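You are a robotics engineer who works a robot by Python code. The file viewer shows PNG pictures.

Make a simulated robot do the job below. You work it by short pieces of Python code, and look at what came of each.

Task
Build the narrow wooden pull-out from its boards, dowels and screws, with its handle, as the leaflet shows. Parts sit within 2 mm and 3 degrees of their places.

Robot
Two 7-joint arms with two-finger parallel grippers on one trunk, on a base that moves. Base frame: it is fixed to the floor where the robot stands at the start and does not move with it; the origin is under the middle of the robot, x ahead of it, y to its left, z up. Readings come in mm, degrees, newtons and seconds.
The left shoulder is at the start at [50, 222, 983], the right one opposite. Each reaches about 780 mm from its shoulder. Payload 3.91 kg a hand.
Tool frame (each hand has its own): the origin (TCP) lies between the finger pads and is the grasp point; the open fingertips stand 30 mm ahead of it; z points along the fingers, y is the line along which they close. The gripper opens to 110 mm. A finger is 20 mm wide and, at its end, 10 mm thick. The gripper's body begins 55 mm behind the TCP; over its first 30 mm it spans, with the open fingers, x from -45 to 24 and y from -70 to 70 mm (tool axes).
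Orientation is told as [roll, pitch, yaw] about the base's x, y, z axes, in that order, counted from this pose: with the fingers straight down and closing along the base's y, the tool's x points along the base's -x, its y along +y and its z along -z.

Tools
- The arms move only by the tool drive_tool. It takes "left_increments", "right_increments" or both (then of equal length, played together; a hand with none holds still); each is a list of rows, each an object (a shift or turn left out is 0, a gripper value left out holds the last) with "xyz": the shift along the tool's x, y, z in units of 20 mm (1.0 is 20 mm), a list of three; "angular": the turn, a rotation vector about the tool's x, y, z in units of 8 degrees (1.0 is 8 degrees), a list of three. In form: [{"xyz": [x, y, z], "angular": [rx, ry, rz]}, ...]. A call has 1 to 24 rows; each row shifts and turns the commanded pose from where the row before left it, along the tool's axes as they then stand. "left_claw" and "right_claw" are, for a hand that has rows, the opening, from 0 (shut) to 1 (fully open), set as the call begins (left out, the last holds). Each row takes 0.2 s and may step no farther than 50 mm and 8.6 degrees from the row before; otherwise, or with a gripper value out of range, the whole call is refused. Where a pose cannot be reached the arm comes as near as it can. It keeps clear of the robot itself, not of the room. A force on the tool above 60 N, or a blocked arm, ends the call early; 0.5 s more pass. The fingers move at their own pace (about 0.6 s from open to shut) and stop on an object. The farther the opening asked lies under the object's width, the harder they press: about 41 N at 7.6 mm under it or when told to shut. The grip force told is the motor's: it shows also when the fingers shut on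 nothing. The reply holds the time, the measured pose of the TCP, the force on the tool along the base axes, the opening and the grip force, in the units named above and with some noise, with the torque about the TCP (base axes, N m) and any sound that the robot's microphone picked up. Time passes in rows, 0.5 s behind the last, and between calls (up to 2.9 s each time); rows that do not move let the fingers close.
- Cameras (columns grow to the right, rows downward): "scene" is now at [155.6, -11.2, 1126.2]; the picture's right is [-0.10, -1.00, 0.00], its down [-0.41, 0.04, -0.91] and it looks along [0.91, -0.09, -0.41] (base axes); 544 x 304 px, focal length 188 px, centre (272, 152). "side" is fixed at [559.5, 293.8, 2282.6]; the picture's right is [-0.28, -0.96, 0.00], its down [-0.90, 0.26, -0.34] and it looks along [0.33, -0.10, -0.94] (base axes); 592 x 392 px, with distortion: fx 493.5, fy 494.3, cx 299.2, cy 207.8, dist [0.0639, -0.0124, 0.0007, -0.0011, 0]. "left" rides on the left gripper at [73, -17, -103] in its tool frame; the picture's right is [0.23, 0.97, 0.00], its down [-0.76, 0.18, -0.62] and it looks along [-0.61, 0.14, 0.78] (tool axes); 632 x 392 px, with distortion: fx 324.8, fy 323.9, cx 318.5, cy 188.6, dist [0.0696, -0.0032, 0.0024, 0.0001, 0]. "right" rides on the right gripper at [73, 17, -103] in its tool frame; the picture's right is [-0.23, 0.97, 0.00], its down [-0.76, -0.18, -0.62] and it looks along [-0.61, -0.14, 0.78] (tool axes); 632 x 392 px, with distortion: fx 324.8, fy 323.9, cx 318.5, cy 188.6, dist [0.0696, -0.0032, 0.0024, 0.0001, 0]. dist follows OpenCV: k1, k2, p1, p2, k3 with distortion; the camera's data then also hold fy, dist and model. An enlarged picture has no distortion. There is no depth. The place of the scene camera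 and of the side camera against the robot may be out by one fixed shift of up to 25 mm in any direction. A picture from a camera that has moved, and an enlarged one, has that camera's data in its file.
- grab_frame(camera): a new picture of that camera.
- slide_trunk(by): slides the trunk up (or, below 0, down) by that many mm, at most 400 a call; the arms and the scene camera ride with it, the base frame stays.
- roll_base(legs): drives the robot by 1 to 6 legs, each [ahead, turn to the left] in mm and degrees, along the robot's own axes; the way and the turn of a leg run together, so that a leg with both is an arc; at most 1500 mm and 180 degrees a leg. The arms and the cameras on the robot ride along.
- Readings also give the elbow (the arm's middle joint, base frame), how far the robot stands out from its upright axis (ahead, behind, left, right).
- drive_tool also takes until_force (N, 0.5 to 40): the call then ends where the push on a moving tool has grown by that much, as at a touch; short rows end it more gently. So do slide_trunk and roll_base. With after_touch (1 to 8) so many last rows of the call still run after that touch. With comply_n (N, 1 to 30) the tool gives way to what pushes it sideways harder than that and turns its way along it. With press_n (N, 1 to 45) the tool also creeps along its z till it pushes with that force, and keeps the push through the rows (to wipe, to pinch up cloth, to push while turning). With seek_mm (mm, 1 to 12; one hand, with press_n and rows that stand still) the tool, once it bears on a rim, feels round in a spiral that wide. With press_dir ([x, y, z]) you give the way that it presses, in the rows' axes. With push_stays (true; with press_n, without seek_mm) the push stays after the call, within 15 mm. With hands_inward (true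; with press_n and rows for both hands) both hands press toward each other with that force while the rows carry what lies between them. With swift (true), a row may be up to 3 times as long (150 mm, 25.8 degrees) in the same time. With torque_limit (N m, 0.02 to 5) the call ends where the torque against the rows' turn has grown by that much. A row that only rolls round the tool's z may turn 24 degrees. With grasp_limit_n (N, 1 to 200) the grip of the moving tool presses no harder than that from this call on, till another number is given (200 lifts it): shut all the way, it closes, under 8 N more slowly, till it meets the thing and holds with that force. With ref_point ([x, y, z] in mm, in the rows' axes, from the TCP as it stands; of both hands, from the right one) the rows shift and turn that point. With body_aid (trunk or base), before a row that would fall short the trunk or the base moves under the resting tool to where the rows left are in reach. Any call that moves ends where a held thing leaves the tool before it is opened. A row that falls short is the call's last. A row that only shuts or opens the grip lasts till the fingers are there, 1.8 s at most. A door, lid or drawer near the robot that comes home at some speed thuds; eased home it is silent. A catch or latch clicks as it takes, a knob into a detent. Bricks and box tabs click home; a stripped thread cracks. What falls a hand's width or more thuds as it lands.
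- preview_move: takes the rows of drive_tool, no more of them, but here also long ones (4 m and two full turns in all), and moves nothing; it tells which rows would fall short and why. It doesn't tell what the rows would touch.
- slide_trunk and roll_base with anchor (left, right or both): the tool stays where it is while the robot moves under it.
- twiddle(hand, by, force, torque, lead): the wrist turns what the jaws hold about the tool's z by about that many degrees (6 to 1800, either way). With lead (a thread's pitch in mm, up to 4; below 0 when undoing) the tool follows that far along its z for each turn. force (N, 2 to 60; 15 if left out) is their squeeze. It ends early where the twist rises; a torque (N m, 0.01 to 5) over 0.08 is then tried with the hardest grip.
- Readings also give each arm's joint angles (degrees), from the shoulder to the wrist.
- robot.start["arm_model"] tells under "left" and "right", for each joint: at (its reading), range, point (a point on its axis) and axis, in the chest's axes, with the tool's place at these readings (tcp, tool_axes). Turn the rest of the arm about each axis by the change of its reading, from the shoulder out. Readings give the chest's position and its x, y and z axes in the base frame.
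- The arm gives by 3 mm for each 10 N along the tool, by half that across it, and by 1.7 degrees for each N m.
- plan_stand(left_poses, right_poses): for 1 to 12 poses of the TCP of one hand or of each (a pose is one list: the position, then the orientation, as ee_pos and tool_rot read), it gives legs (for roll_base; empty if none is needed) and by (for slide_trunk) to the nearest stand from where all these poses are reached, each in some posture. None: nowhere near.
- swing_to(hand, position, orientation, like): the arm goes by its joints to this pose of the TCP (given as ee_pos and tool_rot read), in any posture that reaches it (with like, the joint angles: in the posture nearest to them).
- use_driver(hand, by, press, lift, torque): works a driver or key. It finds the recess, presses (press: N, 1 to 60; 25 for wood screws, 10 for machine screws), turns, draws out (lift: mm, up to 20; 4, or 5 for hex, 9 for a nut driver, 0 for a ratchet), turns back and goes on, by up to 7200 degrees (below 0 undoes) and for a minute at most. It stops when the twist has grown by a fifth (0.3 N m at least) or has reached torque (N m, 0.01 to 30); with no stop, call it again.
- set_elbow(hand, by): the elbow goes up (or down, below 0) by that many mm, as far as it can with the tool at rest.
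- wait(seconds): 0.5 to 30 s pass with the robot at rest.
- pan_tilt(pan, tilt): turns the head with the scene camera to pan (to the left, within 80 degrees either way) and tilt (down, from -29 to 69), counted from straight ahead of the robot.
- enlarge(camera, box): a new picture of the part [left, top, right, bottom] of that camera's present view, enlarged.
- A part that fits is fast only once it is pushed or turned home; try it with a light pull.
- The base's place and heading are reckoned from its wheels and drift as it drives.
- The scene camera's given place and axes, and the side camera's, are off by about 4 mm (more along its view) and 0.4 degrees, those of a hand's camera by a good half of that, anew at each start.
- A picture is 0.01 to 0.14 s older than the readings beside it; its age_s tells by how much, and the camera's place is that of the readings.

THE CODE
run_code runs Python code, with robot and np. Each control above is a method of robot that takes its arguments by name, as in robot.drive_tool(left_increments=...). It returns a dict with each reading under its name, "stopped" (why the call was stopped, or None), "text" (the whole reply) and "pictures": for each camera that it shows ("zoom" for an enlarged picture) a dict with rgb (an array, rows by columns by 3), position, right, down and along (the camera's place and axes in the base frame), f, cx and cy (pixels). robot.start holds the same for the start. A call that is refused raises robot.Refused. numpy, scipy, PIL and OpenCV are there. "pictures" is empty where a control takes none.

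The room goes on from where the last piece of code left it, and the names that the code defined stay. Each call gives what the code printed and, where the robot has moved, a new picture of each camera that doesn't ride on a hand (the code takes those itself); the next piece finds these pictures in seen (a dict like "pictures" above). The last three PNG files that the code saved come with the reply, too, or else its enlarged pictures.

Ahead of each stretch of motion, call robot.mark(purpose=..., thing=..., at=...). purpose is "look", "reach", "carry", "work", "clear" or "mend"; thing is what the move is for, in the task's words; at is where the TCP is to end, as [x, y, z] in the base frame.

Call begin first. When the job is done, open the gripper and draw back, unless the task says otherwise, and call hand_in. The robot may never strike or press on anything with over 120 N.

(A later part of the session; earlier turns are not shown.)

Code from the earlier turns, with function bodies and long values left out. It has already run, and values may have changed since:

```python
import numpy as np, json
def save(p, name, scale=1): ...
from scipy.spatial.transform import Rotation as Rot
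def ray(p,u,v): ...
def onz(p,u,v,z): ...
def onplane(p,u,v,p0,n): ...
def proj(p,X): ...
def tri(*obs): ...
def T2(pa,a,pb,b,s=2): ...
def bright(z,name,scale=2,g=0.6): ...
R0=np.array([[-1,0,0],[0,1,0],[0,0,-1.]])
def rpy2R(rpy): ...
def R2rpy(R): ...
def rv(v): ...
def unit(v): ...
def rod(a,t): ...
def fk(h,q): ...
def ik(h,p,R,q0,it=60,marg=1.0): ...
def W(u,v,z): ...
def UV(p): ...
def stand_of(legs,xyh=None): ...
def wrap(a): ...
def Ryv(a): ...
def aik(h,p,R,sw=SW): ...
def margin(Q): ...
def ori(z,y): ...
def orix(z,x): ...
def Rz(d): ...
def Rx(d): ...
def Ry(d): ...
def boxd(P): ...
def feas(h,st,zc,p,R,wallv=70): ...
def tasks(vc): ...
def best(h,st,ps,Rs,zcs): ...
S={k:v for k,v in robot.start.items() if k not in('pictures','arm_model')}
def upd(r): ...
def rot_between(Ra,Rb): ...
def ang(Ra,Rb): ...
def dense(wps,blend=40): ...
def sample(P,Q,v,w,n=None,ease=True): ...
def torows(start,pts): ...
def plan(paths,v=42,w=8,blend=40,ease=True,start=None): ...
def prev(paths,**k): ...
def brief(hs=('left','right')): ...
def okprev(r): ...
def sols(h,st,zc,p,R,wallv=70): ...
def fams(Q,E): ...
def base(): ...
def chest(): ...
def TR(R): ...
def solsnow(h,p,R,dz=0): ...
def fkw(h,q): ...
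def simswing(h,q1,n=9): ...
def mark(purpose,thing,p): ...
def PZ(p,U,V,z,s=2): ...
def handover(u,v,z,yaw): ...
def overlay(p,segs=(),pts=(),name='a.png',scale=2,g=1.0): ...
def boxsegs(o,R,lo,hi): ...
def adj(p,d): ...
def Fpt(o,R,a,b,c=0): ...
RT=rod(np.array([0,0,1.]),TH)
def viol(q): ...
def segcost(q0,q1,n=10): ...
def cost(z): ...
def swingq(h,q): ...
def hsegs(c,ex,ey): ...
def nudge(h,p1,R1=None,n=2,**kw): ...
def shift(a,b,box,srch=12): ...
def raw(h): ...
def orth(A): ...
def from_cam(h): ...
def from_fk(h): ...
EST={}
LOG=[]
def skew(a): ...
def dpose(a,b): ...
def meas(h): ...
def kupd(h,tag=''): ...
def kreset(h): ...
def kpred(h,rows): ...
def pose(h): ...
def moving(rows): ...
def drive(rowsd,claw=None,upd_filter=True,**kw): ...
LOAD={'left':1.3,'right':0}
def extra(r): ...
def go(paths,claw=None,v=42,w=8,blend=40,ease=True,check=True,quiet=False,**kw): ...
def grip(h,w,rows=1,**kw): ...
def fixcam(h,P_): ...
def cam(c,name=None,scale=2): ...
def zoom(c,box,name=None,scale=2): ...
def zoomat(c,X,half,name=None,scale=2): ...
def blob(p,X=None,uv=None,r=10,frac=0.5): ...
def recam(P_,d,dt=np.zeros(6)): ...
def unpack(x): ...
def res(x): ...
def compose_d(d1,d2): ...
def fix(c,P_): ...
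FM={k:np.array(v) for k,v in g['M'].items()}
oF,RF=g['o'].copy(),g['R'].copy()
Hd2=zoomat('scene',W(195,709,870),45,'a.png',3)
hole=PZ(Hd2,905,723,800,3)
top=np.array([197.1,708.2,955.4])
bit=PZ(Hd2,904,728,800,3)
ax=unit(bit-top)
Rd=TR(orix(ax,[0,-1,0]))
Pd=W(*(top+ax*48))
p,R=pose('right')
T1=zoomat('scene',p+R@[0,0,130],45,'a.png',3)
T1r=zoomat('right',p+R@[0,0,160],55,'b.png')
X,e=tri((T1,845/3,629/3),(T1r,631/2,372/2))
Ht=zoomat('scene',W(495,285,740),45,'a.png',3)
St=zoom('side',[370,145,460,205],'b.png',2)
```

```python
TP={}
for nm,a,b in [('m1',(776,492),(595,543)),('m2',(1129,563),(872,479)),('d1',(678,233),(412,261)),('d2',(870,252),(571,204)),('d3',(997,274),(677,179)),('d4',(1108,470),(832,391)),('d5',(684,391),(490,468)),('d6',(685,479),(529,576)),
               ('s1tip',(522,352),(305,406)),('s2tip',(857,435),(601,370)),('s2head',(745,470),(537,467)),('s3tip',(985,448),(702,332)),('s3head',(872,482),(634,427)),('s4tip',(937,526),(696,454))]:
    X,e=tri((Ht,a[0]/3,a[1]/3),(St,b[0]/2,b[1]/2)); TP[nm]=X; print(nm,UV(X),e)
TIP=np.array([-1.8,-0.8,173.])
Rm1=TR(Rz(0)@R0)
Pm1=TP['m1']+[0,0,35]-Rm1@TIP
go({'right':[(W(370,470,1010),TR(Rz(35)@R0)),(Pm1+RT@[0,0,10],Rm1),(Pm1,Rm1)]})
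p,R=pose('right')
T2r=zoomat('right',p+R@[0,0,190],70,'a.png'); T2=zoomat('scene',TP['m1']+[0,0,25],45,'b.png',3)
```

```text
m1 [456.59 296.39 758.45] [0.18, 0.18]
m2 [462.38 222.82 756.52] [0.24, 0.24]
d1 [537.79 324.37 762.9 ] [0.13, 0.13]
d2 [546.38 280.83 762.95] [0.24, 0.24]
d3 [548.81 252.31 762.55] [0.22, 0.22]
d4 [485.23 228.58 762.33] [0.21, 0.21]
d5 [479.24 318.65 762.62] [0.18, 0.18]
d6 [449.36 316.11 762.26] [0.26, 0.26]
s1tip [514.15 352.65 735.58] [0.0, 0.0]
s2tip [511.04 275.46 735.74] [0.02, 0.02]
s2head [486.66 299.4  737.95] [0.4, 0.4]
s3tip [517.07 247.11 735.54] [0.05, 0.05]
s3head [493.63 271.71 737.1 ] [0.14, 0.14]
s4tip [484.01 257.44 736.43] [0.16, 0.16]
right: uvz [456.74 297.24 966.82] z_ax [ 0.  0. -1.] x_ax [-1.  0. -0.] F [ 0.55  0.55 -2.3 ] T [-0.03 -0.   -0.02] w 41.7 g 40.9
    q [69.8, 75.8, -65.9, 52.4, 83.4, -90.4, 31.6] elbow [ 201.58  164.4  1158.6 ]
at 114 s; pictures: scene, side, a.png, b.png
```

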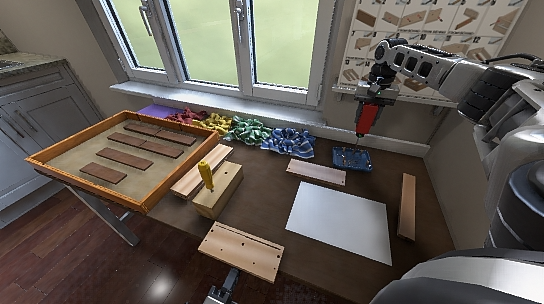

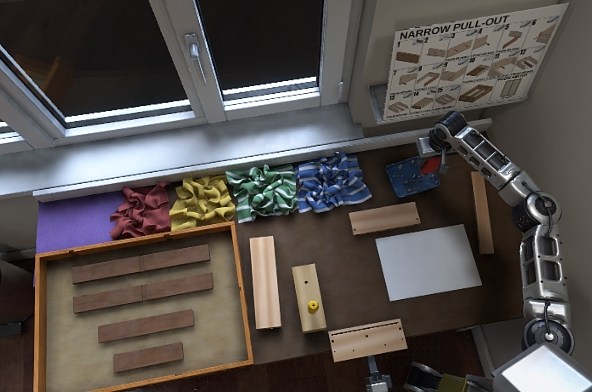

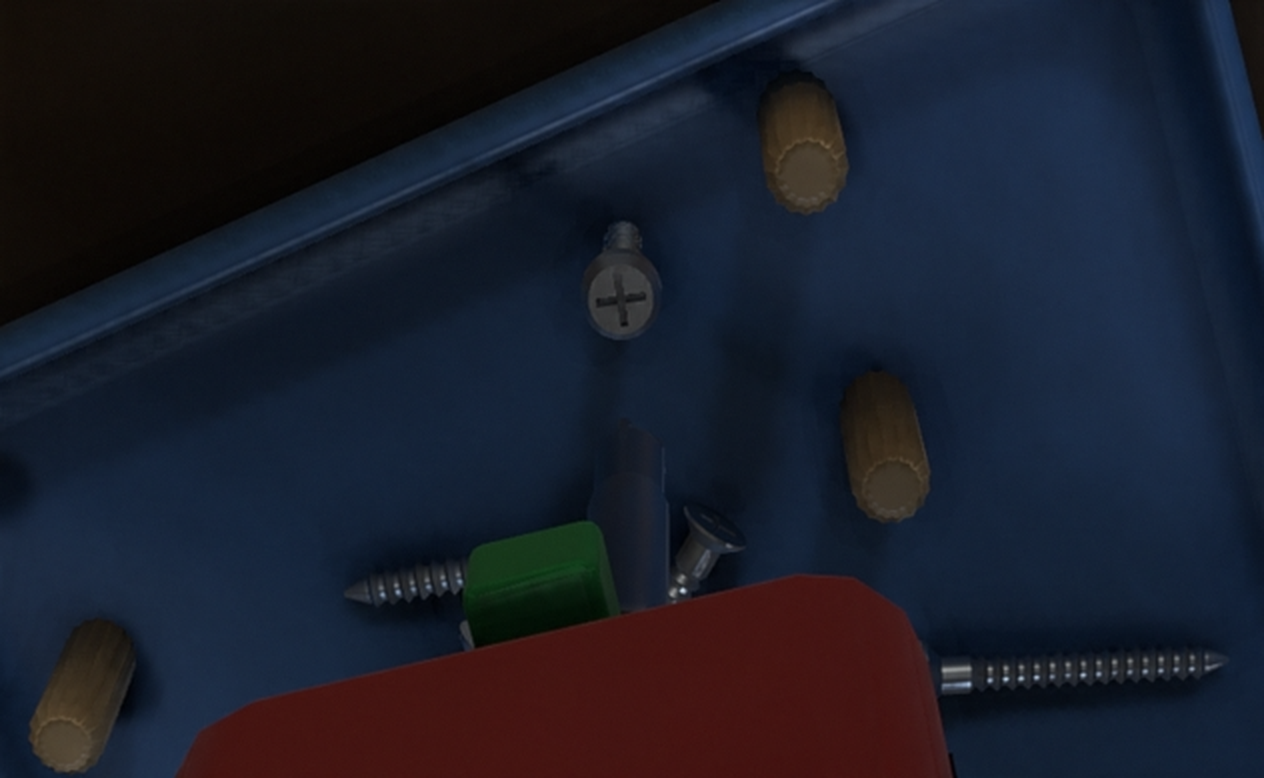

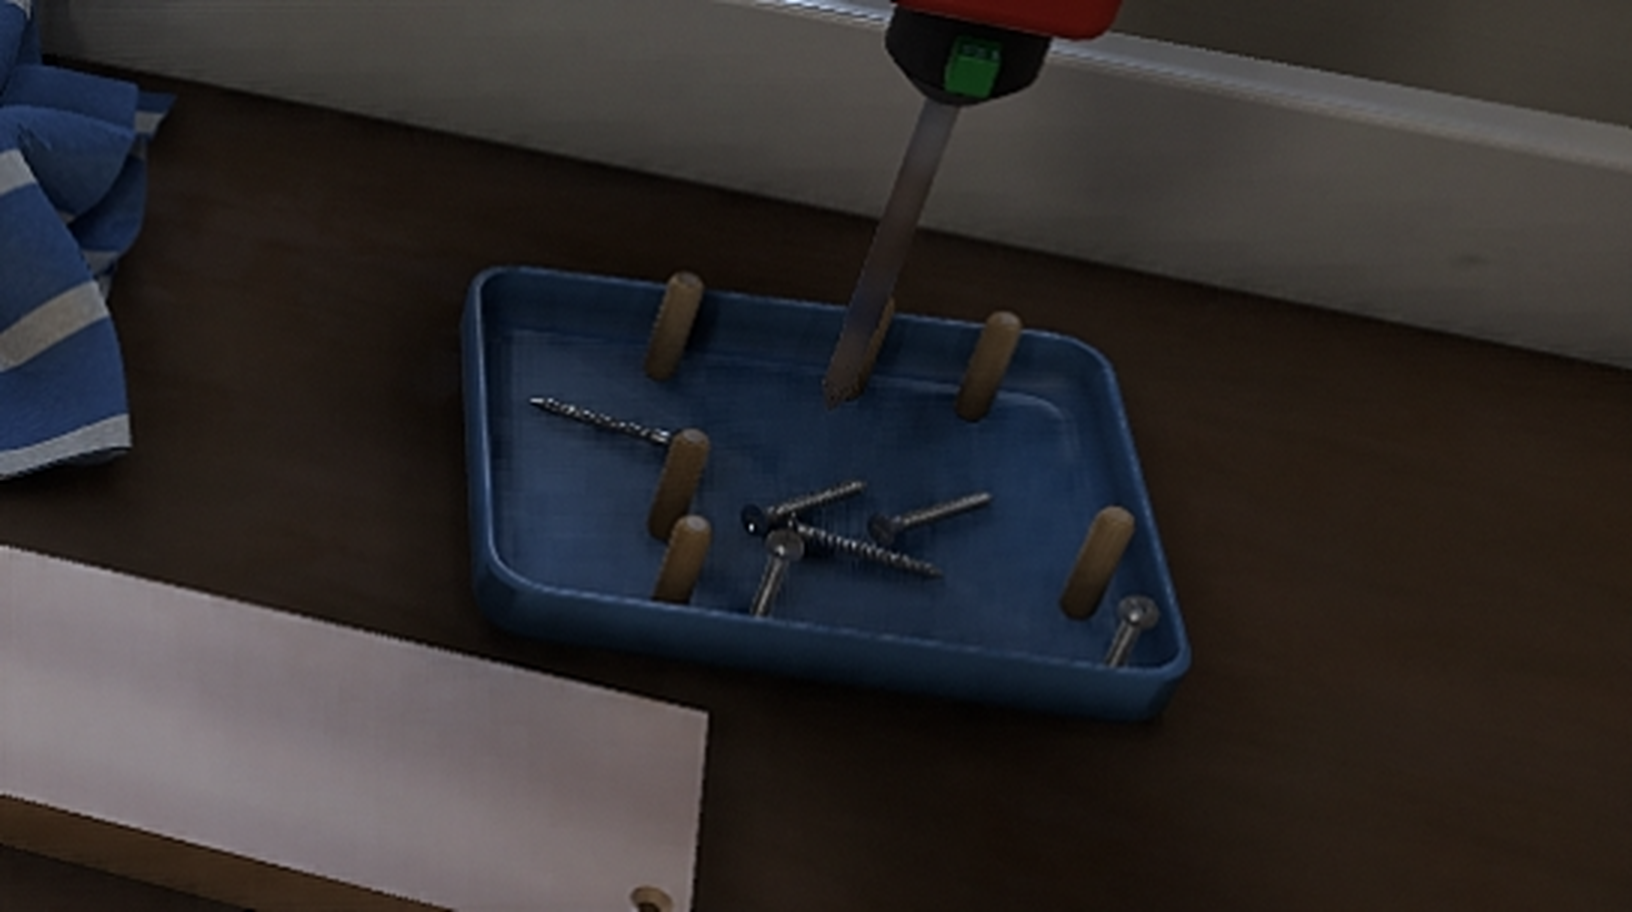

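```python
Xt,e=tri((T2,831/3,409/3),(T2r,628/2,445/2)); print('tip',UV(Xt),R.T@(Xt-p),e)
Xs,e=tri((T2,785/3,542/3),(T2r,620/2,299/2)); print('screw',UV(Xs),e,PZ(T2r,620,299,758))
print('d6',PZ(T2r,808,174,762.5),'d5',PZ(T2r,894,487,762.5),'d4',PZ(T2r,64,743,762.5))
o,d=ray(T2,831/3,409/3); print('head ray in tool',[R.T@(o+d*t-p) for t in [((p+R@[0,0,z]-o)@R[:,2])/(d@R[:,2]) for z in (171,173,175)]])
```

```text
tip [459.53 296.48 794.48] [ -2.53  -1.02 172.34] [0.22, 0.22]
screw [455.86 296.38 758.41] [0.1, 0.1] [455.97 296.46 758.  ]
d6 [448.35 316.51 762.5 ] d5 [478.14 319.34 762.5 ] d4 [483.94 229.45 762.5 ]
head ray in tool [array([ -0.77,  -0.97, 171.  ]), array([ -3.37,  -1.38, 173.  ]), array([ -5.98,  -1.8 , 175.  ])]
at 114 s; pictures: none, as the robot has not moved
```

```python
TIP=R.T@(Xt-p)
mark('reach','handle screw 1',Xs+[0,0,6]-R@TIP)
go({'right':[Xs+[0,0,6]-R@TIP]},v=15)
T3r=zoomat('right',pose('right')[0]+R@[0,0,178],55,'a.png')
def usedrv(h='right',**k):
    r=upd(robot.use_driver(hand=h,**k)); extra(r); print('stopped:',r['stopped'],'t',S['t']); kreset(h); brief([h]); return r
```

```text
right: uvz [452.62 296.36 936.54] z_ax [ 0.  0. -1.] x_ax [-1.  0. -0.] F [-0.26 -0.43 -3.6 ] T [-0.01  0.03 -0.01] w 41.7 g 41.5
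    q [64.5, 76.6, -66.5, 54.3, 86.2, -85.3, 32.6] elbow [ 198.37  156.86 1149.5 ]
at 115 s; pictures: scene, side, a.png
```

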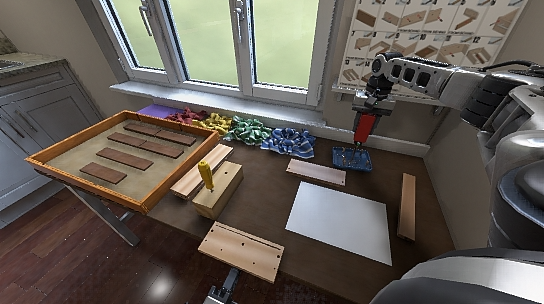

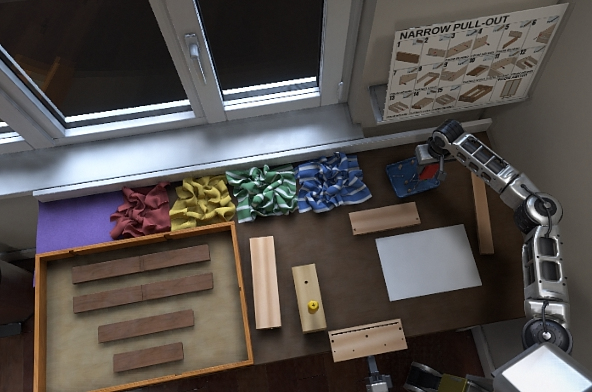

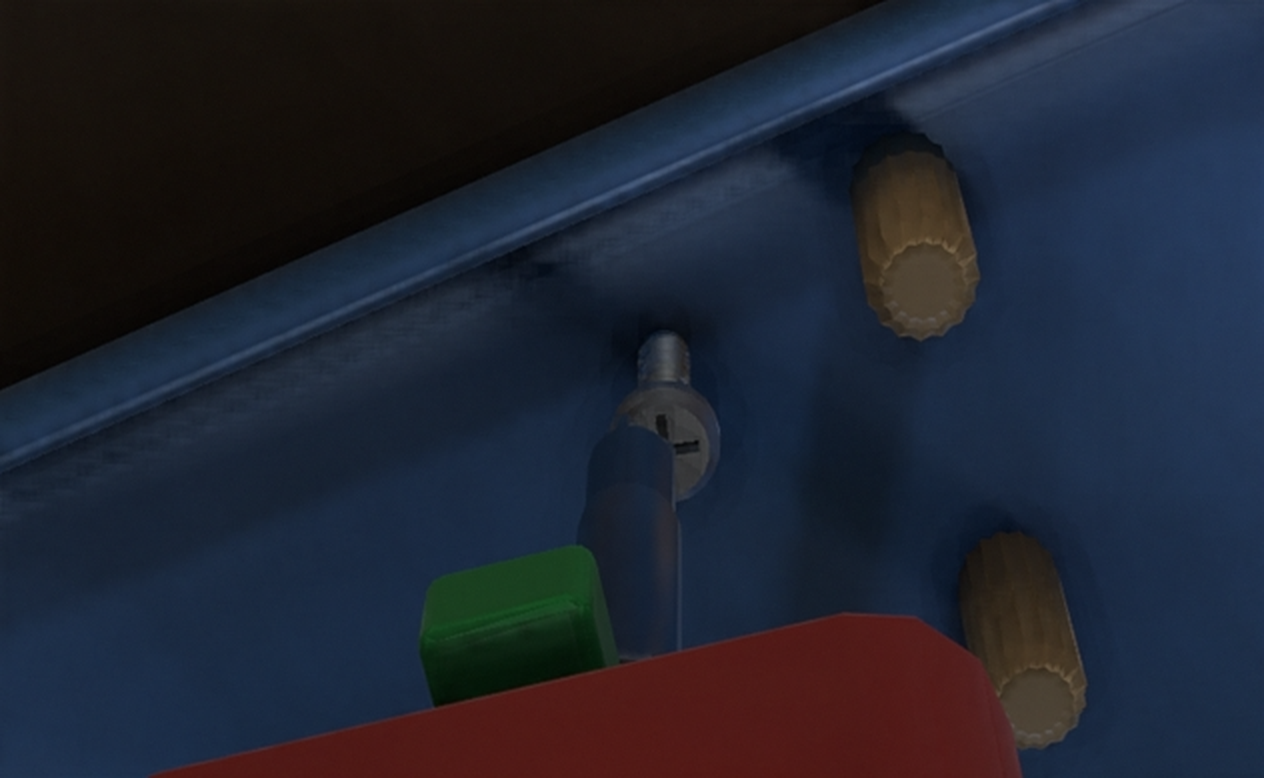

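```python
for l in LOG[-7:]:
    A=np.array(l[2]); print(l[0],l[1],'|',' | '.join(str(np.r_[RT.T@a[:3],RT.T@a[3:]]) for a in A))
print('screw',PZ(T3r,665,448,758.4),'d6',PZ(T3r,921,285,762.5),'d5',PZ(T3r,1037,703,762.5))
p,R=pose('right'); print('tip px',proj(T3r,p+R@TIP)*2, 'tip',UV(p+R@TIP))
T3=zoomat('scene',TP['m1']+[0,0,25],45,'b.png',3); print(proj(T3,p+R@TIP)*3,proj(T3,Xs)*3)
print(S['chest position'],S['chest axes'],S['robot x, y, heading'])
```

```text
left move | [-1.13  1.18 -1.67  0.14  0.02 -0.17] | [ 0.24  0.97  0.61  0.09  0.   -0.2 ] | [-0.89  1.56 -0.86  0.09 -0.04 -0.15]
left move | [-1.13 -0.5   0.22  0.01  0.02 -0.12] | [-0.64  0.22  0.68  0.05  0.01 -0.15] | [-1.26  0.24 -0.91  0.03  0.04 -0.21]
right move | [ 1.05 -0.96 -2.7  -0.3   0.3  -0.  ] | [-1.21 -0.02 -2.58 -0.39  0.3   0.04] | [ 0.53 -1.49 -3.55 -0.38  0.27 -0.04]
right move | [ 1.18  1.55 -0.31  0.19  0.22 -0.01] | [0.39 0.74 0.67 0.21 0.18 0.1 ] | [1.29 0.86 0.19 0.27 0.1  0.04]
right move | [ 1.61  0.4  -0.97 -0.21 -0.06 -0.1 ] | [-1.6  -0.11  2.03 -0.27 -0.06 -0.1 ] | [-0.43 -0.26 -0.61 -0.2  -0.02 -0.1 ]
right move | [ 4.06 -0.29  1.15  0.2  -0.1  -0.2 ] | [ 1.28  0.69  0.79  0.19 -0.15 -0.14] | [ 3.45 -0.78 -0.53  0.05 -0.13 -0.21]
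right move | [ 0.39 -1.66 -0.35  0.11 -0.11 -0.01] | [-2.66 -2.26  0.35  0.03 -0.01 -0.09] | [-0.75 -1.89 -1.67  0.08 -0.06 -0.01]
screw [457.63 297.98 758.4 ] d6 [450.1  317.72 762.5 ] d5 [480.08 320.71 762.5 ]
tip px [625.64 448.73] tip [455.47 295.66 764.2 ]
[794.22 524.92] [783.81 542.15]
[320.3, -124.2, 1179.4] [[0.6368, 0.771, -0.0003], [-0.771, 0.6368, 0.0004], [0.0005, 0.0, 1.0]] [319.2, -120.7, 50.5]
at 115 s; pictures: b.png
```

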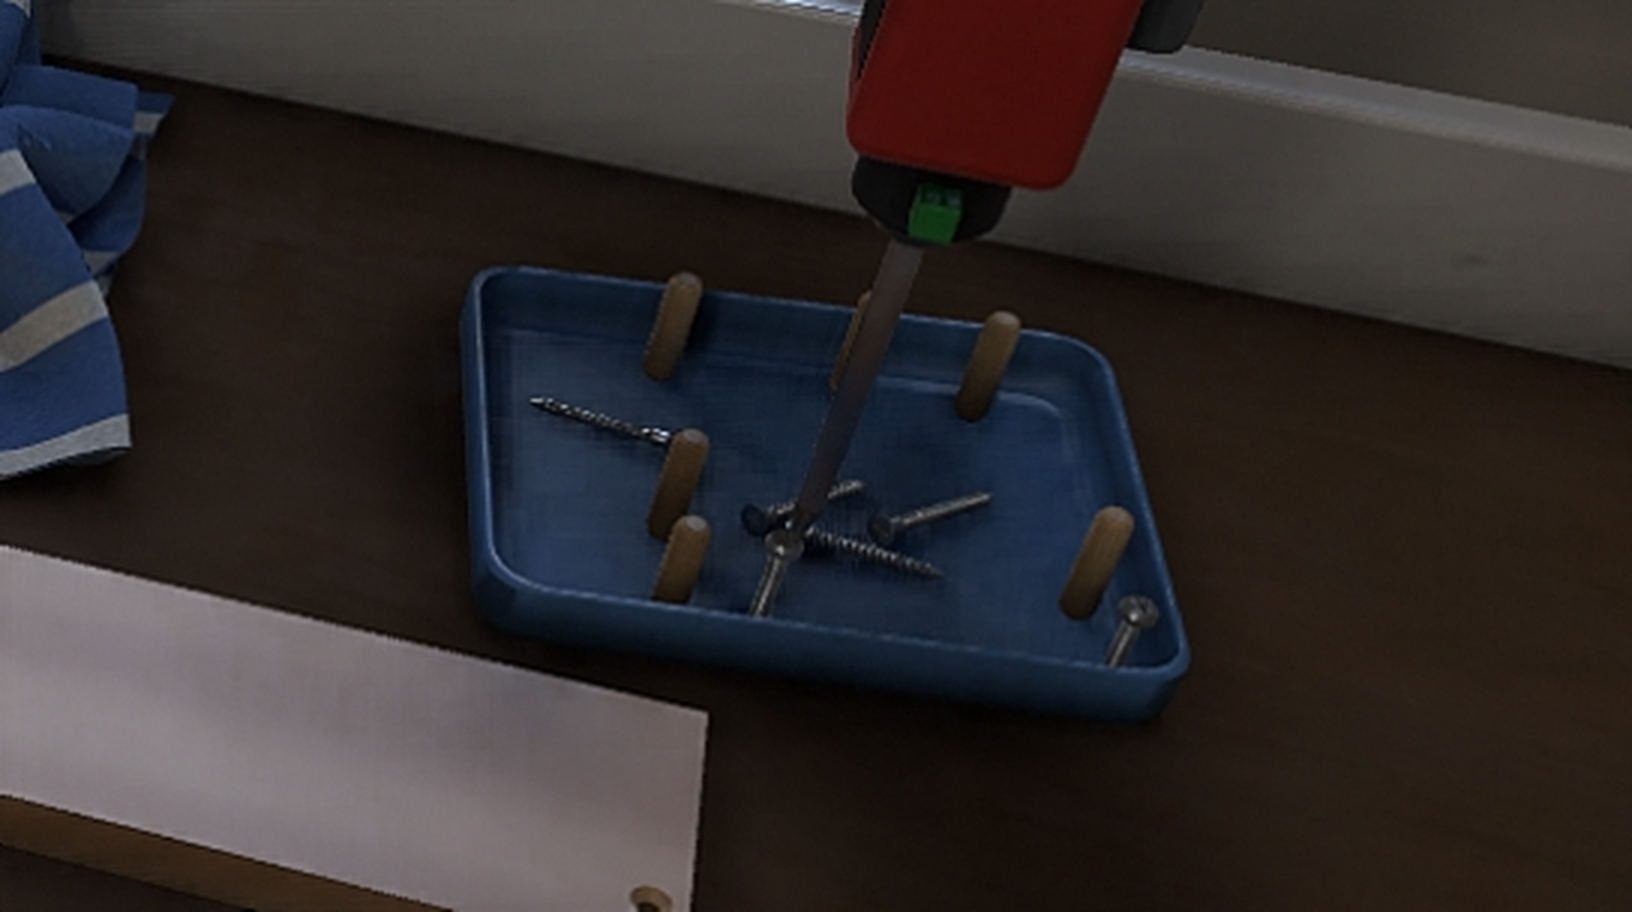

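```python
SIG=[np.r_[[1.1]*3,[0.07]*3],np.r_[[1.2]*3,[0.07]*3],np.r_[[0.9]*3,[0.09]*3]]
def kpred(h,rows):
    e=EST[h]; p0=e['p'].copy(); L=0; A=0
    for r in rows:
        d=np.array(r.get('xyz',[0,0,0]))*20; w=np.array(r.get('angular',[0,0,0]))*8
        e['p']=e['p']+e['R']@d; e['R']=e['R']@rv(w); L+=np.linalg.norm(d); A+=np.linalg.norm(w)
    L+=4*A; e['P']=e['P']+np.diag(np.r_[[min(1.6,0.25+0.04*L)**2]*3,[min(0.3,0.04+0.006*L)**2]*3])
    return L
def shiftw(h,d,n=2,**kw):
    p,R=pose(h); r=drive({h:[{'xyz':[float(x) for x in R.T@np.array(d)/20/n]}]*n},**kw); return r
Xs=onz(T3r,665/2,448/2,758.4); d=Xs-(p+R@TIP); d[2]=0; print(RT.T@d)
shiftw('right',d)
p,R=pose('right'); T3r=zoomat('right',p+R@[0,0,178],55,'a.png'); print(proj(T3r,p+R@TIP)*2,proj(T3r,p+R@TIP-[0,0,5.8])*2)
```

```text
[2.16 2.32 0.  ]
[624.22 448.43] [624.77 424.5 ]
at 116 s; pictures: scene, side, a.png
```

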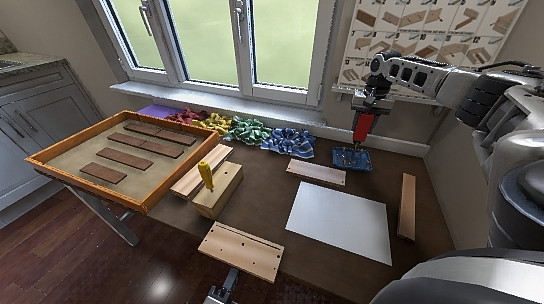

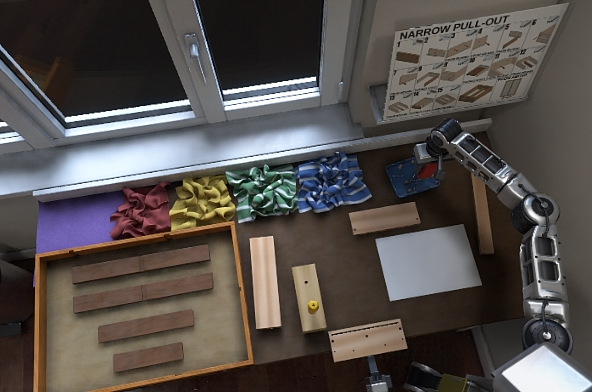

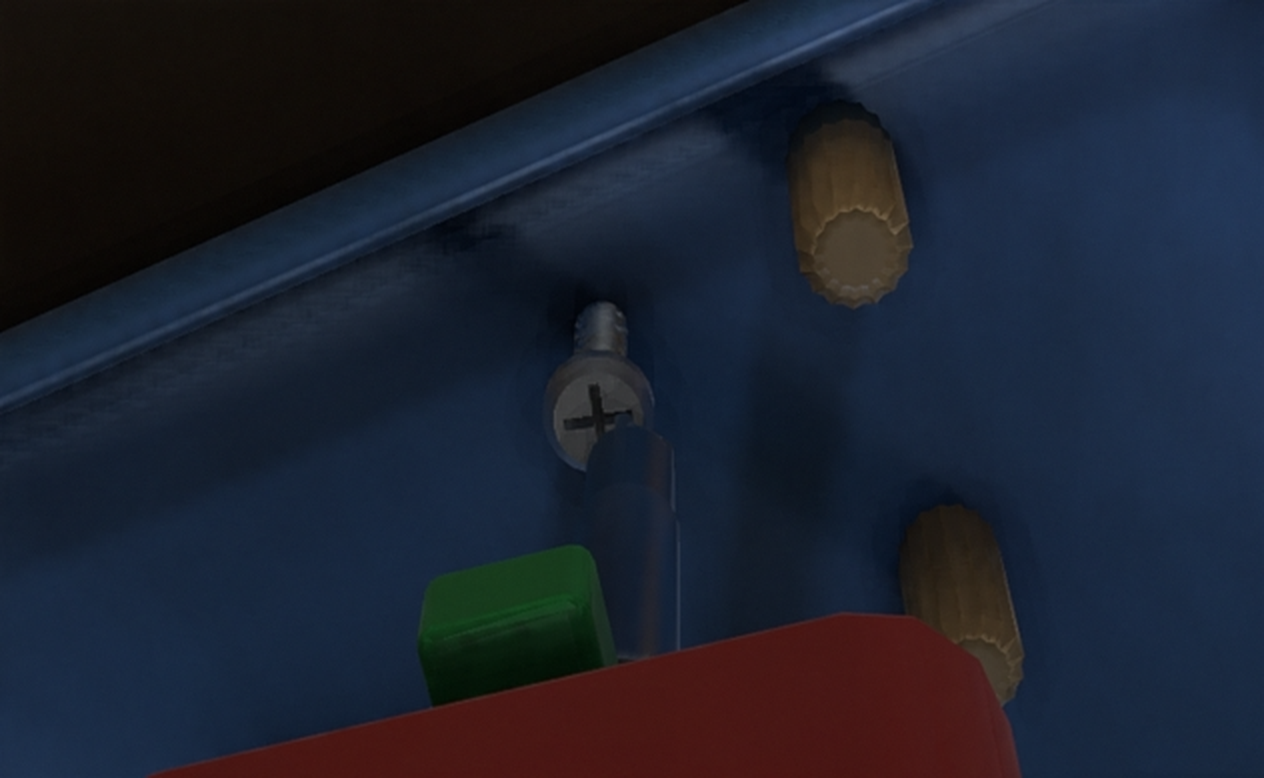

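```python
def last(n=1):
    for l in LOG[-n:]:
        A=np.array(l[2]); print(l[0],l[1],'|',' | '.join(str(np.r_[RT.T@a[:3],RT.T@a[3:]]) for a in A))
last()
Xs=onz(T3r,598/2,420/2,758.4); d=Xs-(p+R@TIP); d[2]=0; print(RT.T@d)
shiftw('right',d*0.6); last()
p,R=pose('right'); T3r=zoomat('right',p+R@[0,0,178],55,'a.png'); print(proj(T3r,p+R@TIP)*2,proj(T3r,p+R@TIP-[0,0,5.8])*2)
```

```text
right move | [-0.3  -0.09 -0.14  0.09  0.01  0.01] | [-0.22  1.71  1.22  0.08 -0.06 -0.01] | [ 0.84 -0.73 -0.93  0.09 -0.03 -0.05]
[-0.75 -1.77  0.  ]
right move | [ 0.41  1.27 -1.26  0.01 -0.07  0.02] | [-1.33  2.47 -1.01 -0.   -0.03  0.08] | [ 0.07  0.84 -2.11 -0.01 -0.    0.06]
[624.22 448.43] [624.76 424.46]
at 116 s; pictures: scene, side, a.png
```

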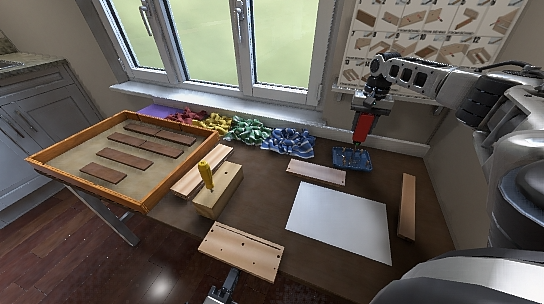

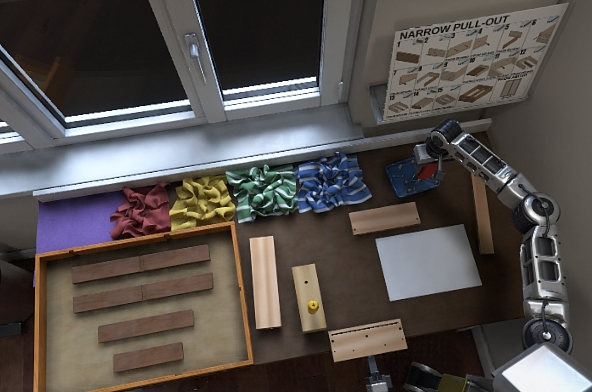

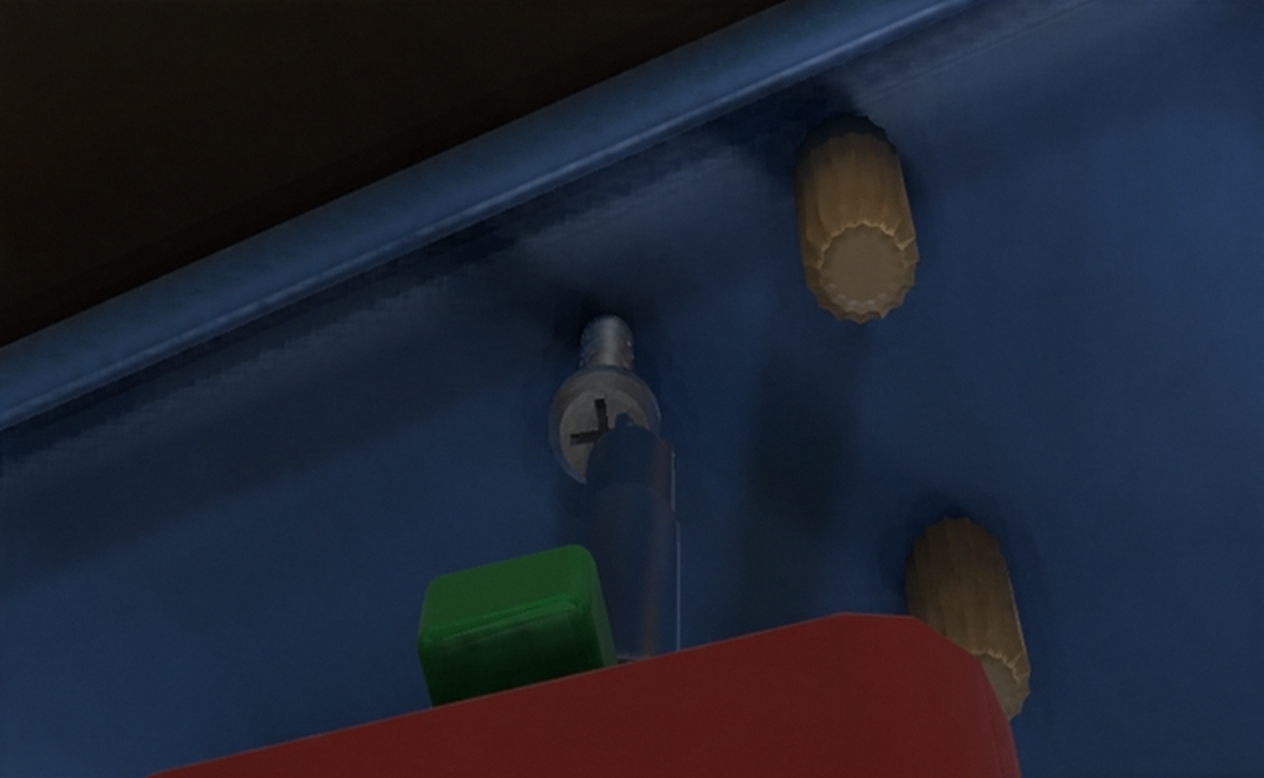

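```python
Xs=onz(T3r,604/2,434/2,758.4); d=Xs-(p+R@TIP); d[2]=0; print(RT.T@d)
shiftw('right',d*0.75); last()
p,R=pose('right'); T3r=zoomat('right',p+R@[0,0,178],55,'a.png')
```

```text
[ 0.1  -1.53  0.  ]
right move | [-0.59  0.65 -0.01  0.01 -0.04 -0.02] | [-2.22  0.04  0.73 -0.04  0.02  0.  ] | [ 0.06 -0.24 -0.57  0.03 -0.02  0.04]
at 117 s; pictures: scene, side, a.png
```

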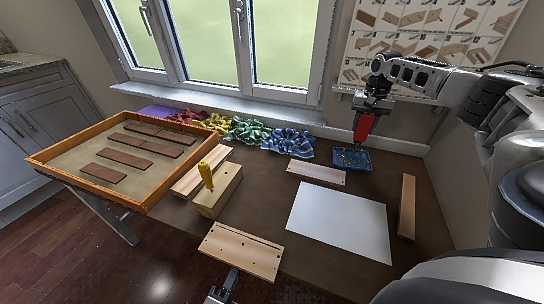

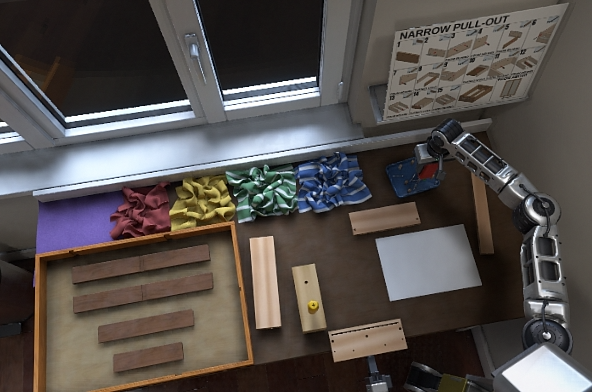

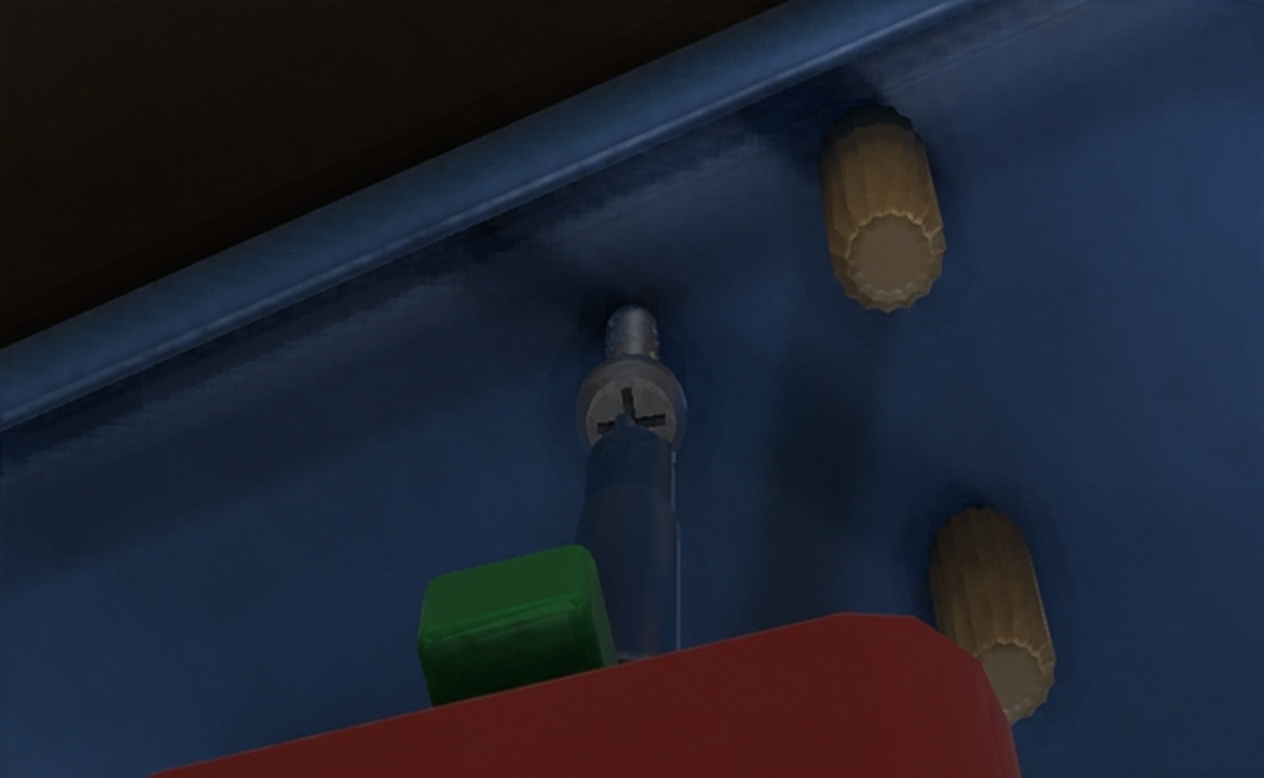

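```python
mark('work','handle screw 1 (onto the magnetic bit)',p+[0,0,12])
try: r=usedrv(by=90,press=5,lift=20)
except robot.Refused as e: print('refused',e)
p,R=pose('right'); T4r=zoomat('right',p+R@[0,0,178],55,'a.png'); T4=zoomat('scene',TP['m1']+[0,0,25],45,'b.png',2)
```

```text
>> turned: 0.0
stopped: None t 157.0
right: uvz [455.39 298.99 947.58] z_ax [-0.    0.01 -1.  ] x_ax [-0.41  0.91  0.01] F [-0.01  1.2  -3.8 ] T [0.   0.   0.02] w 41.7 g 40.9
    q [63.2, 75.2, -60.6, 52.7, 82.9, -88.5, 97.8] elbow [ 197.67  162.22 1147.2 ]
at 157 s; pictures: scene, side, a.png, b.png
```

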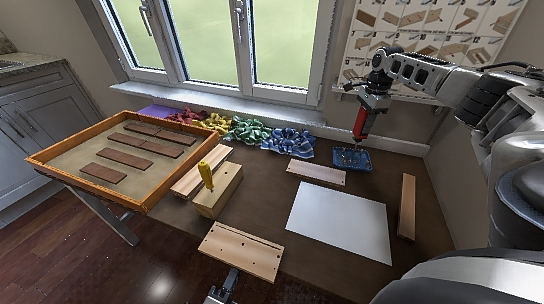

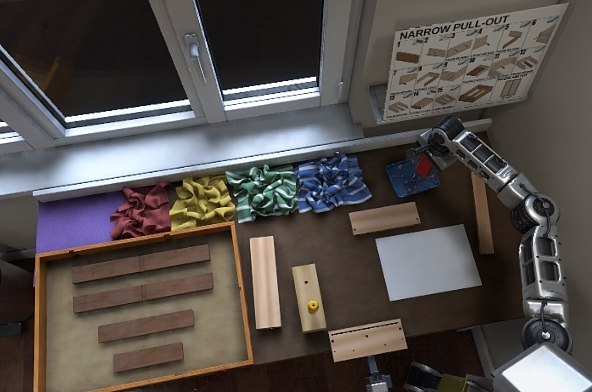

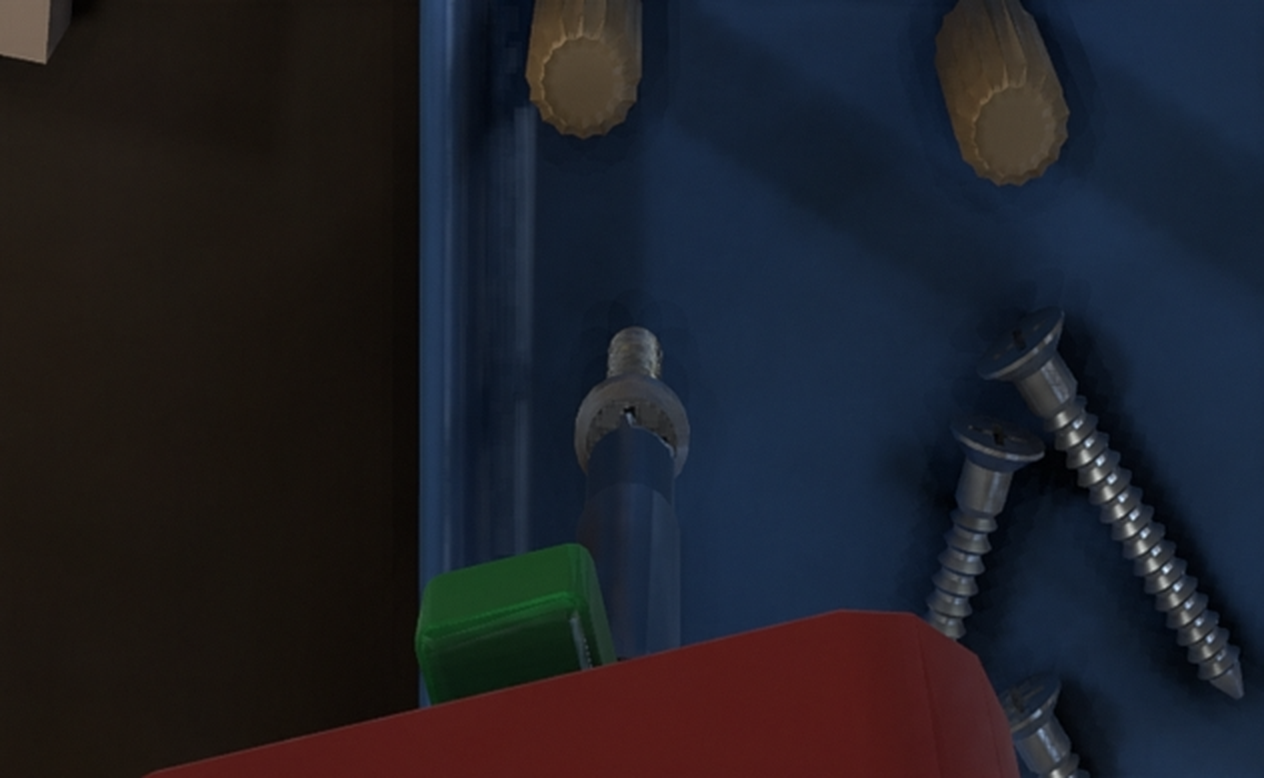

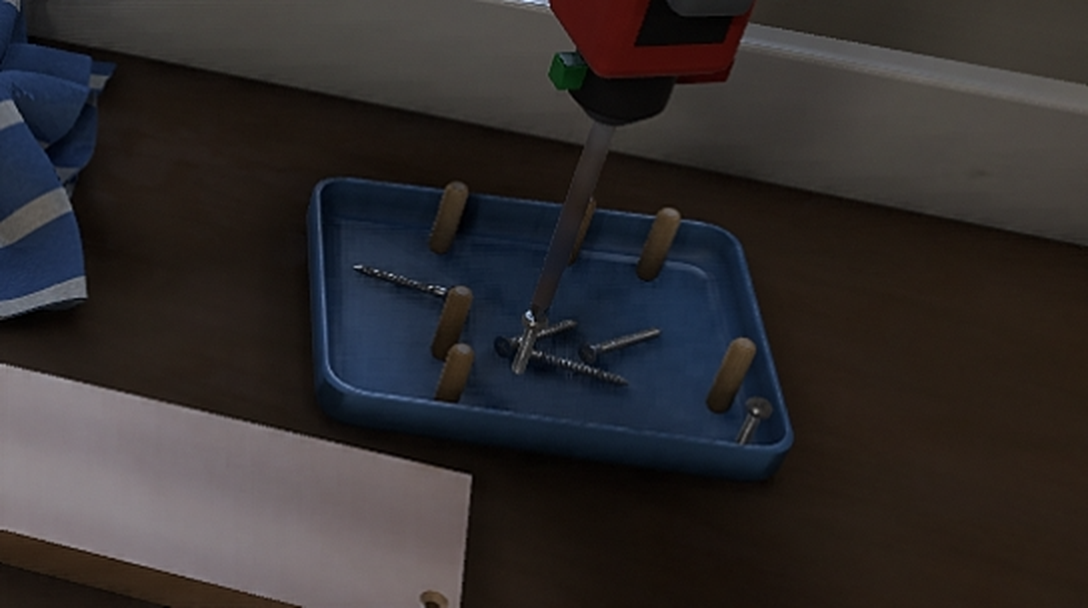

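```python
STIP=np.array([-2.7,-1.1,194.3])
hLt=Fpt(oF,RF,*FM['hL']); hRt=Fpt(oF,RF,*FM['hR'])
def plumb(yaw,axis):
    "tool orientation at this yaw in which the given tool-frame axis points straight down"
    R=TR(Rz(yaw)@R0); a=R@unit(axis); w=np.cross(a,[0,0,-1.]); return Rot.from_rotvec(w).as_matrix()@R
DAX=np.array([-0.013,-0.003,1.])
Rs=plumb(0,DAX); Ps=hLt+[0,0,9]-Rs@STIP
mark('carry','handle screw 1 (step 3)',Ps)
p,R=pose('right')
go({'right':[p+[0,0,45],(Ps+RT@[40,-25,50],Rs),(Ps+[0,0,25],Rs),(Ps,Rs)]},v=32,w=6,blend=22)
p,R=pose('right'); U1=zoomat('right',p+R@[0,0,195],55,'a.png'); U2=zoomat('scene',hLt+[0,0,15],45,'b.png',3)
```

```text
right: uvz [-13.83 599.86 947.53] z_ax [-0.01  0.   -1.  ] x_ax [-1.    0.    0.01] F [-1.06  0.6  -3.5 ] T [-0.05 -0.01  0.  ] w 41.7 g 40.8
    q [73.6, 32.0, -79.5, 112.5, 78.1, -96.0, 134.4] elbow [ 174.85  378.13 1107.7 ]
at 162 s; pictures: scene, side, a.png, b.png
```

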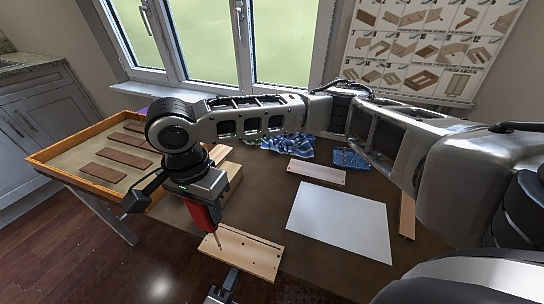

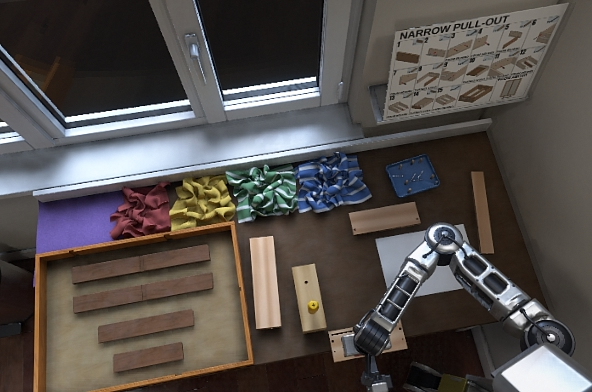

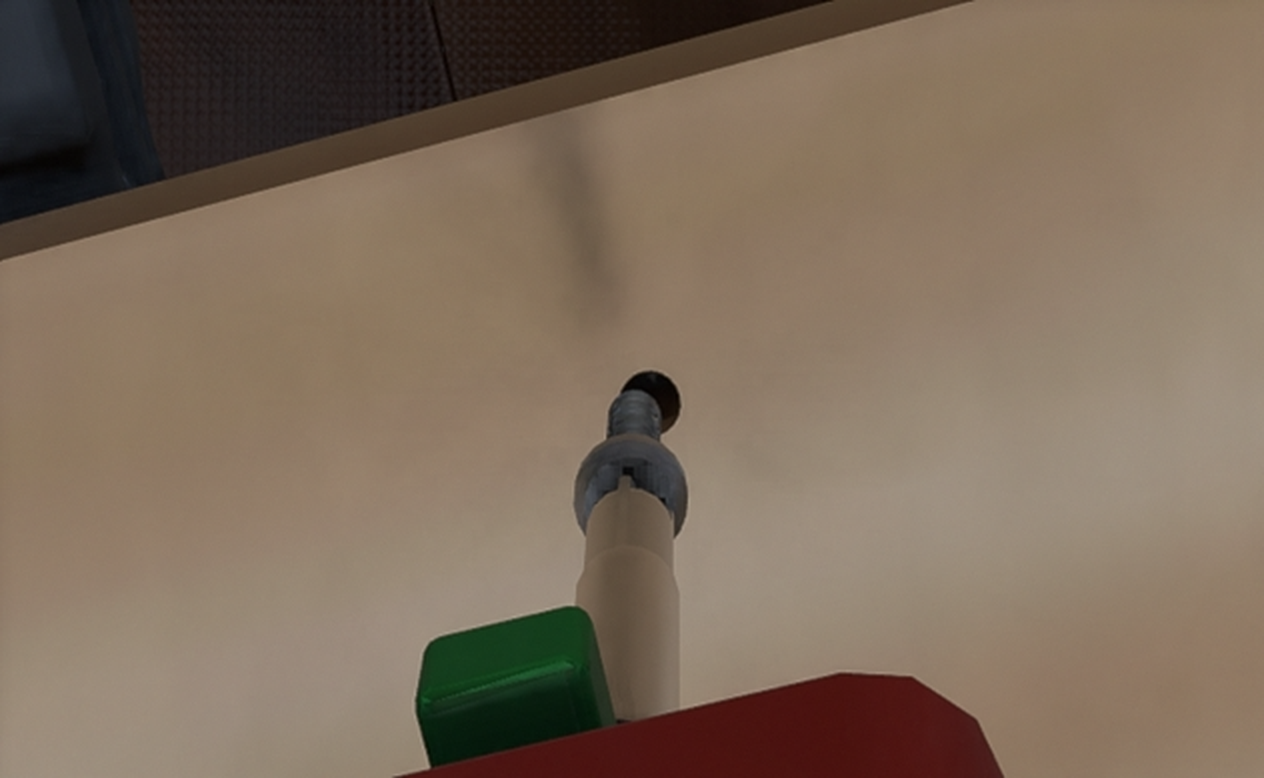

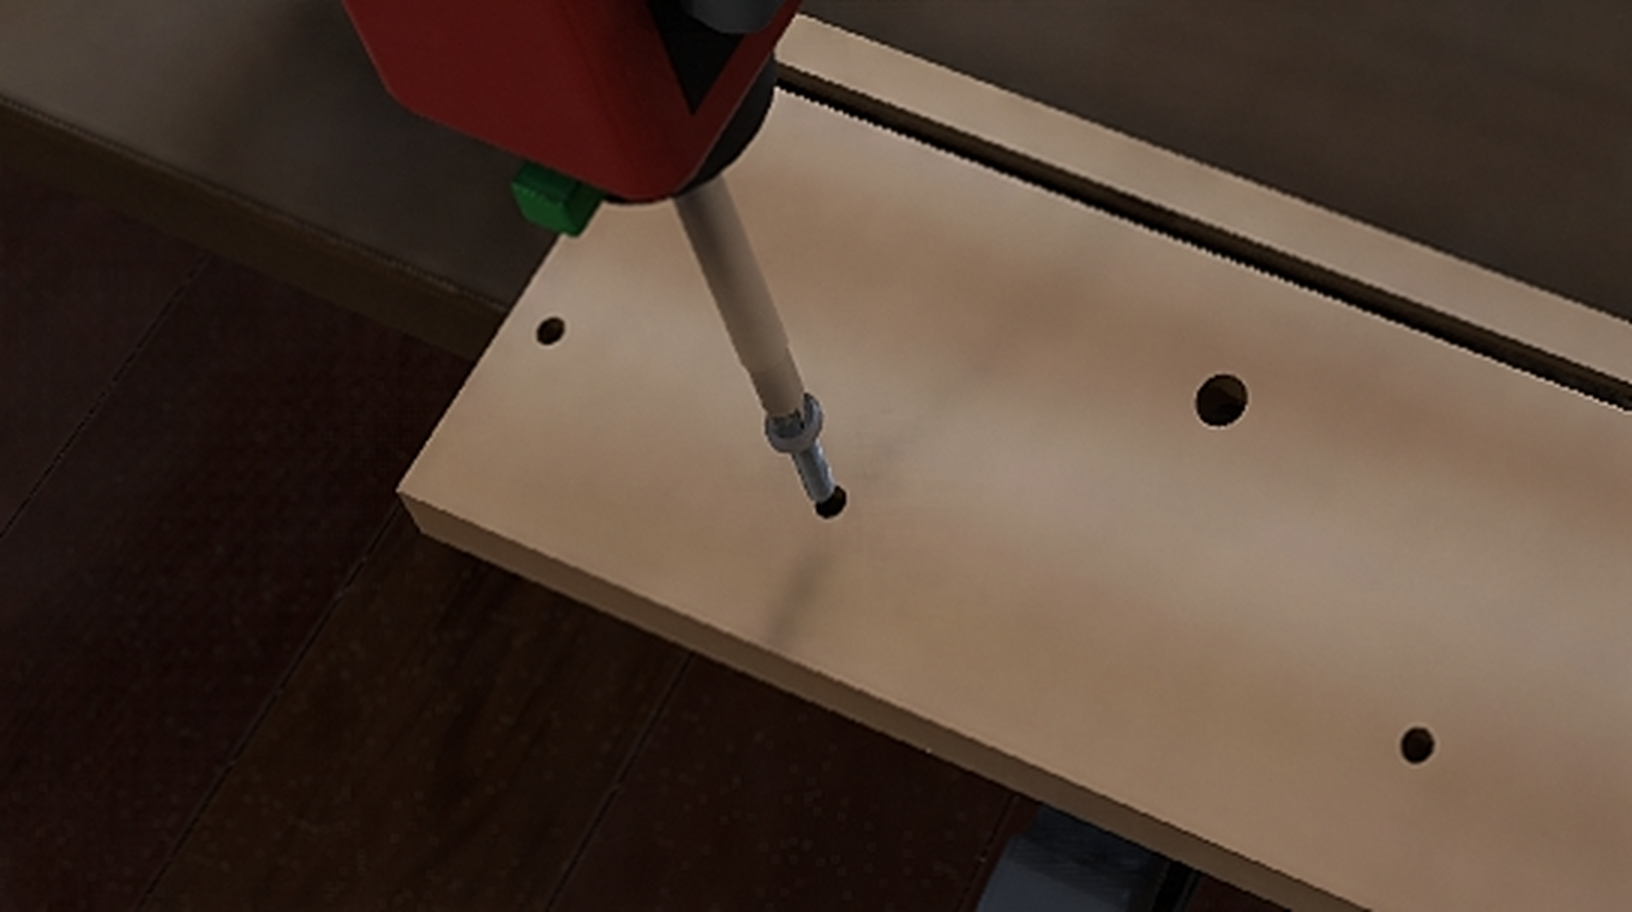

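```python
Xh=onz(U1,650/2,401/2,hLt[2]); Xh2=onz(U2,830.5/3,501/3,hLt[2]); print(UV(Xh),UV(Xh2),UV(hLt))
Xt,e=tri((U1,635/2,416/2),(U2,822/3,488/3)); print(UV(Xt),e,R.T@(Xt-p))
Xt=onplane(U1,635/2,416/2,p+R@STIP,R[:,2]); print(UV(Xt),R.T@(Xt-p)); STIP=R.T@(Xt-p)
d=Xh+[0,0,2.5]-Xt; print(RT.T@d)
shiftw('right',d*[0.85,0.85,1],3); last()
p,R=pose('right'); U1=zoomat('right',p+R@[0,0,195],55,'a.png'); print(proj(U1,p+R@STIP)*2,proj(U1,p+R@STIP-[0,0,2.5])*2)
```

```text
[-13.02 601.15 744.9 ] [-13.37 600.91 744.9 ] [-13.05 600.55 744.9 ]
[-14.14 600.27 752.15] [0.2, 0.2] [ -2.07  -0.29 195.37]
[-14.18 600.31 753.22] [ -2.01  -0.25 194.3 ]
[ 1.16  0.84 -5.82]
right move | [ 0.76  0.76  0.59 -0.01 -0.09  0.04] | [ 0.41  0.81  1.43 -0.08  0.04 -0.03] | [ 1.65  1.19  0.16 -0.06  0.02 -0.04]
[635. 416.] [635.26 407.36]
at 163 s; pictures: scene, side, a.png
```

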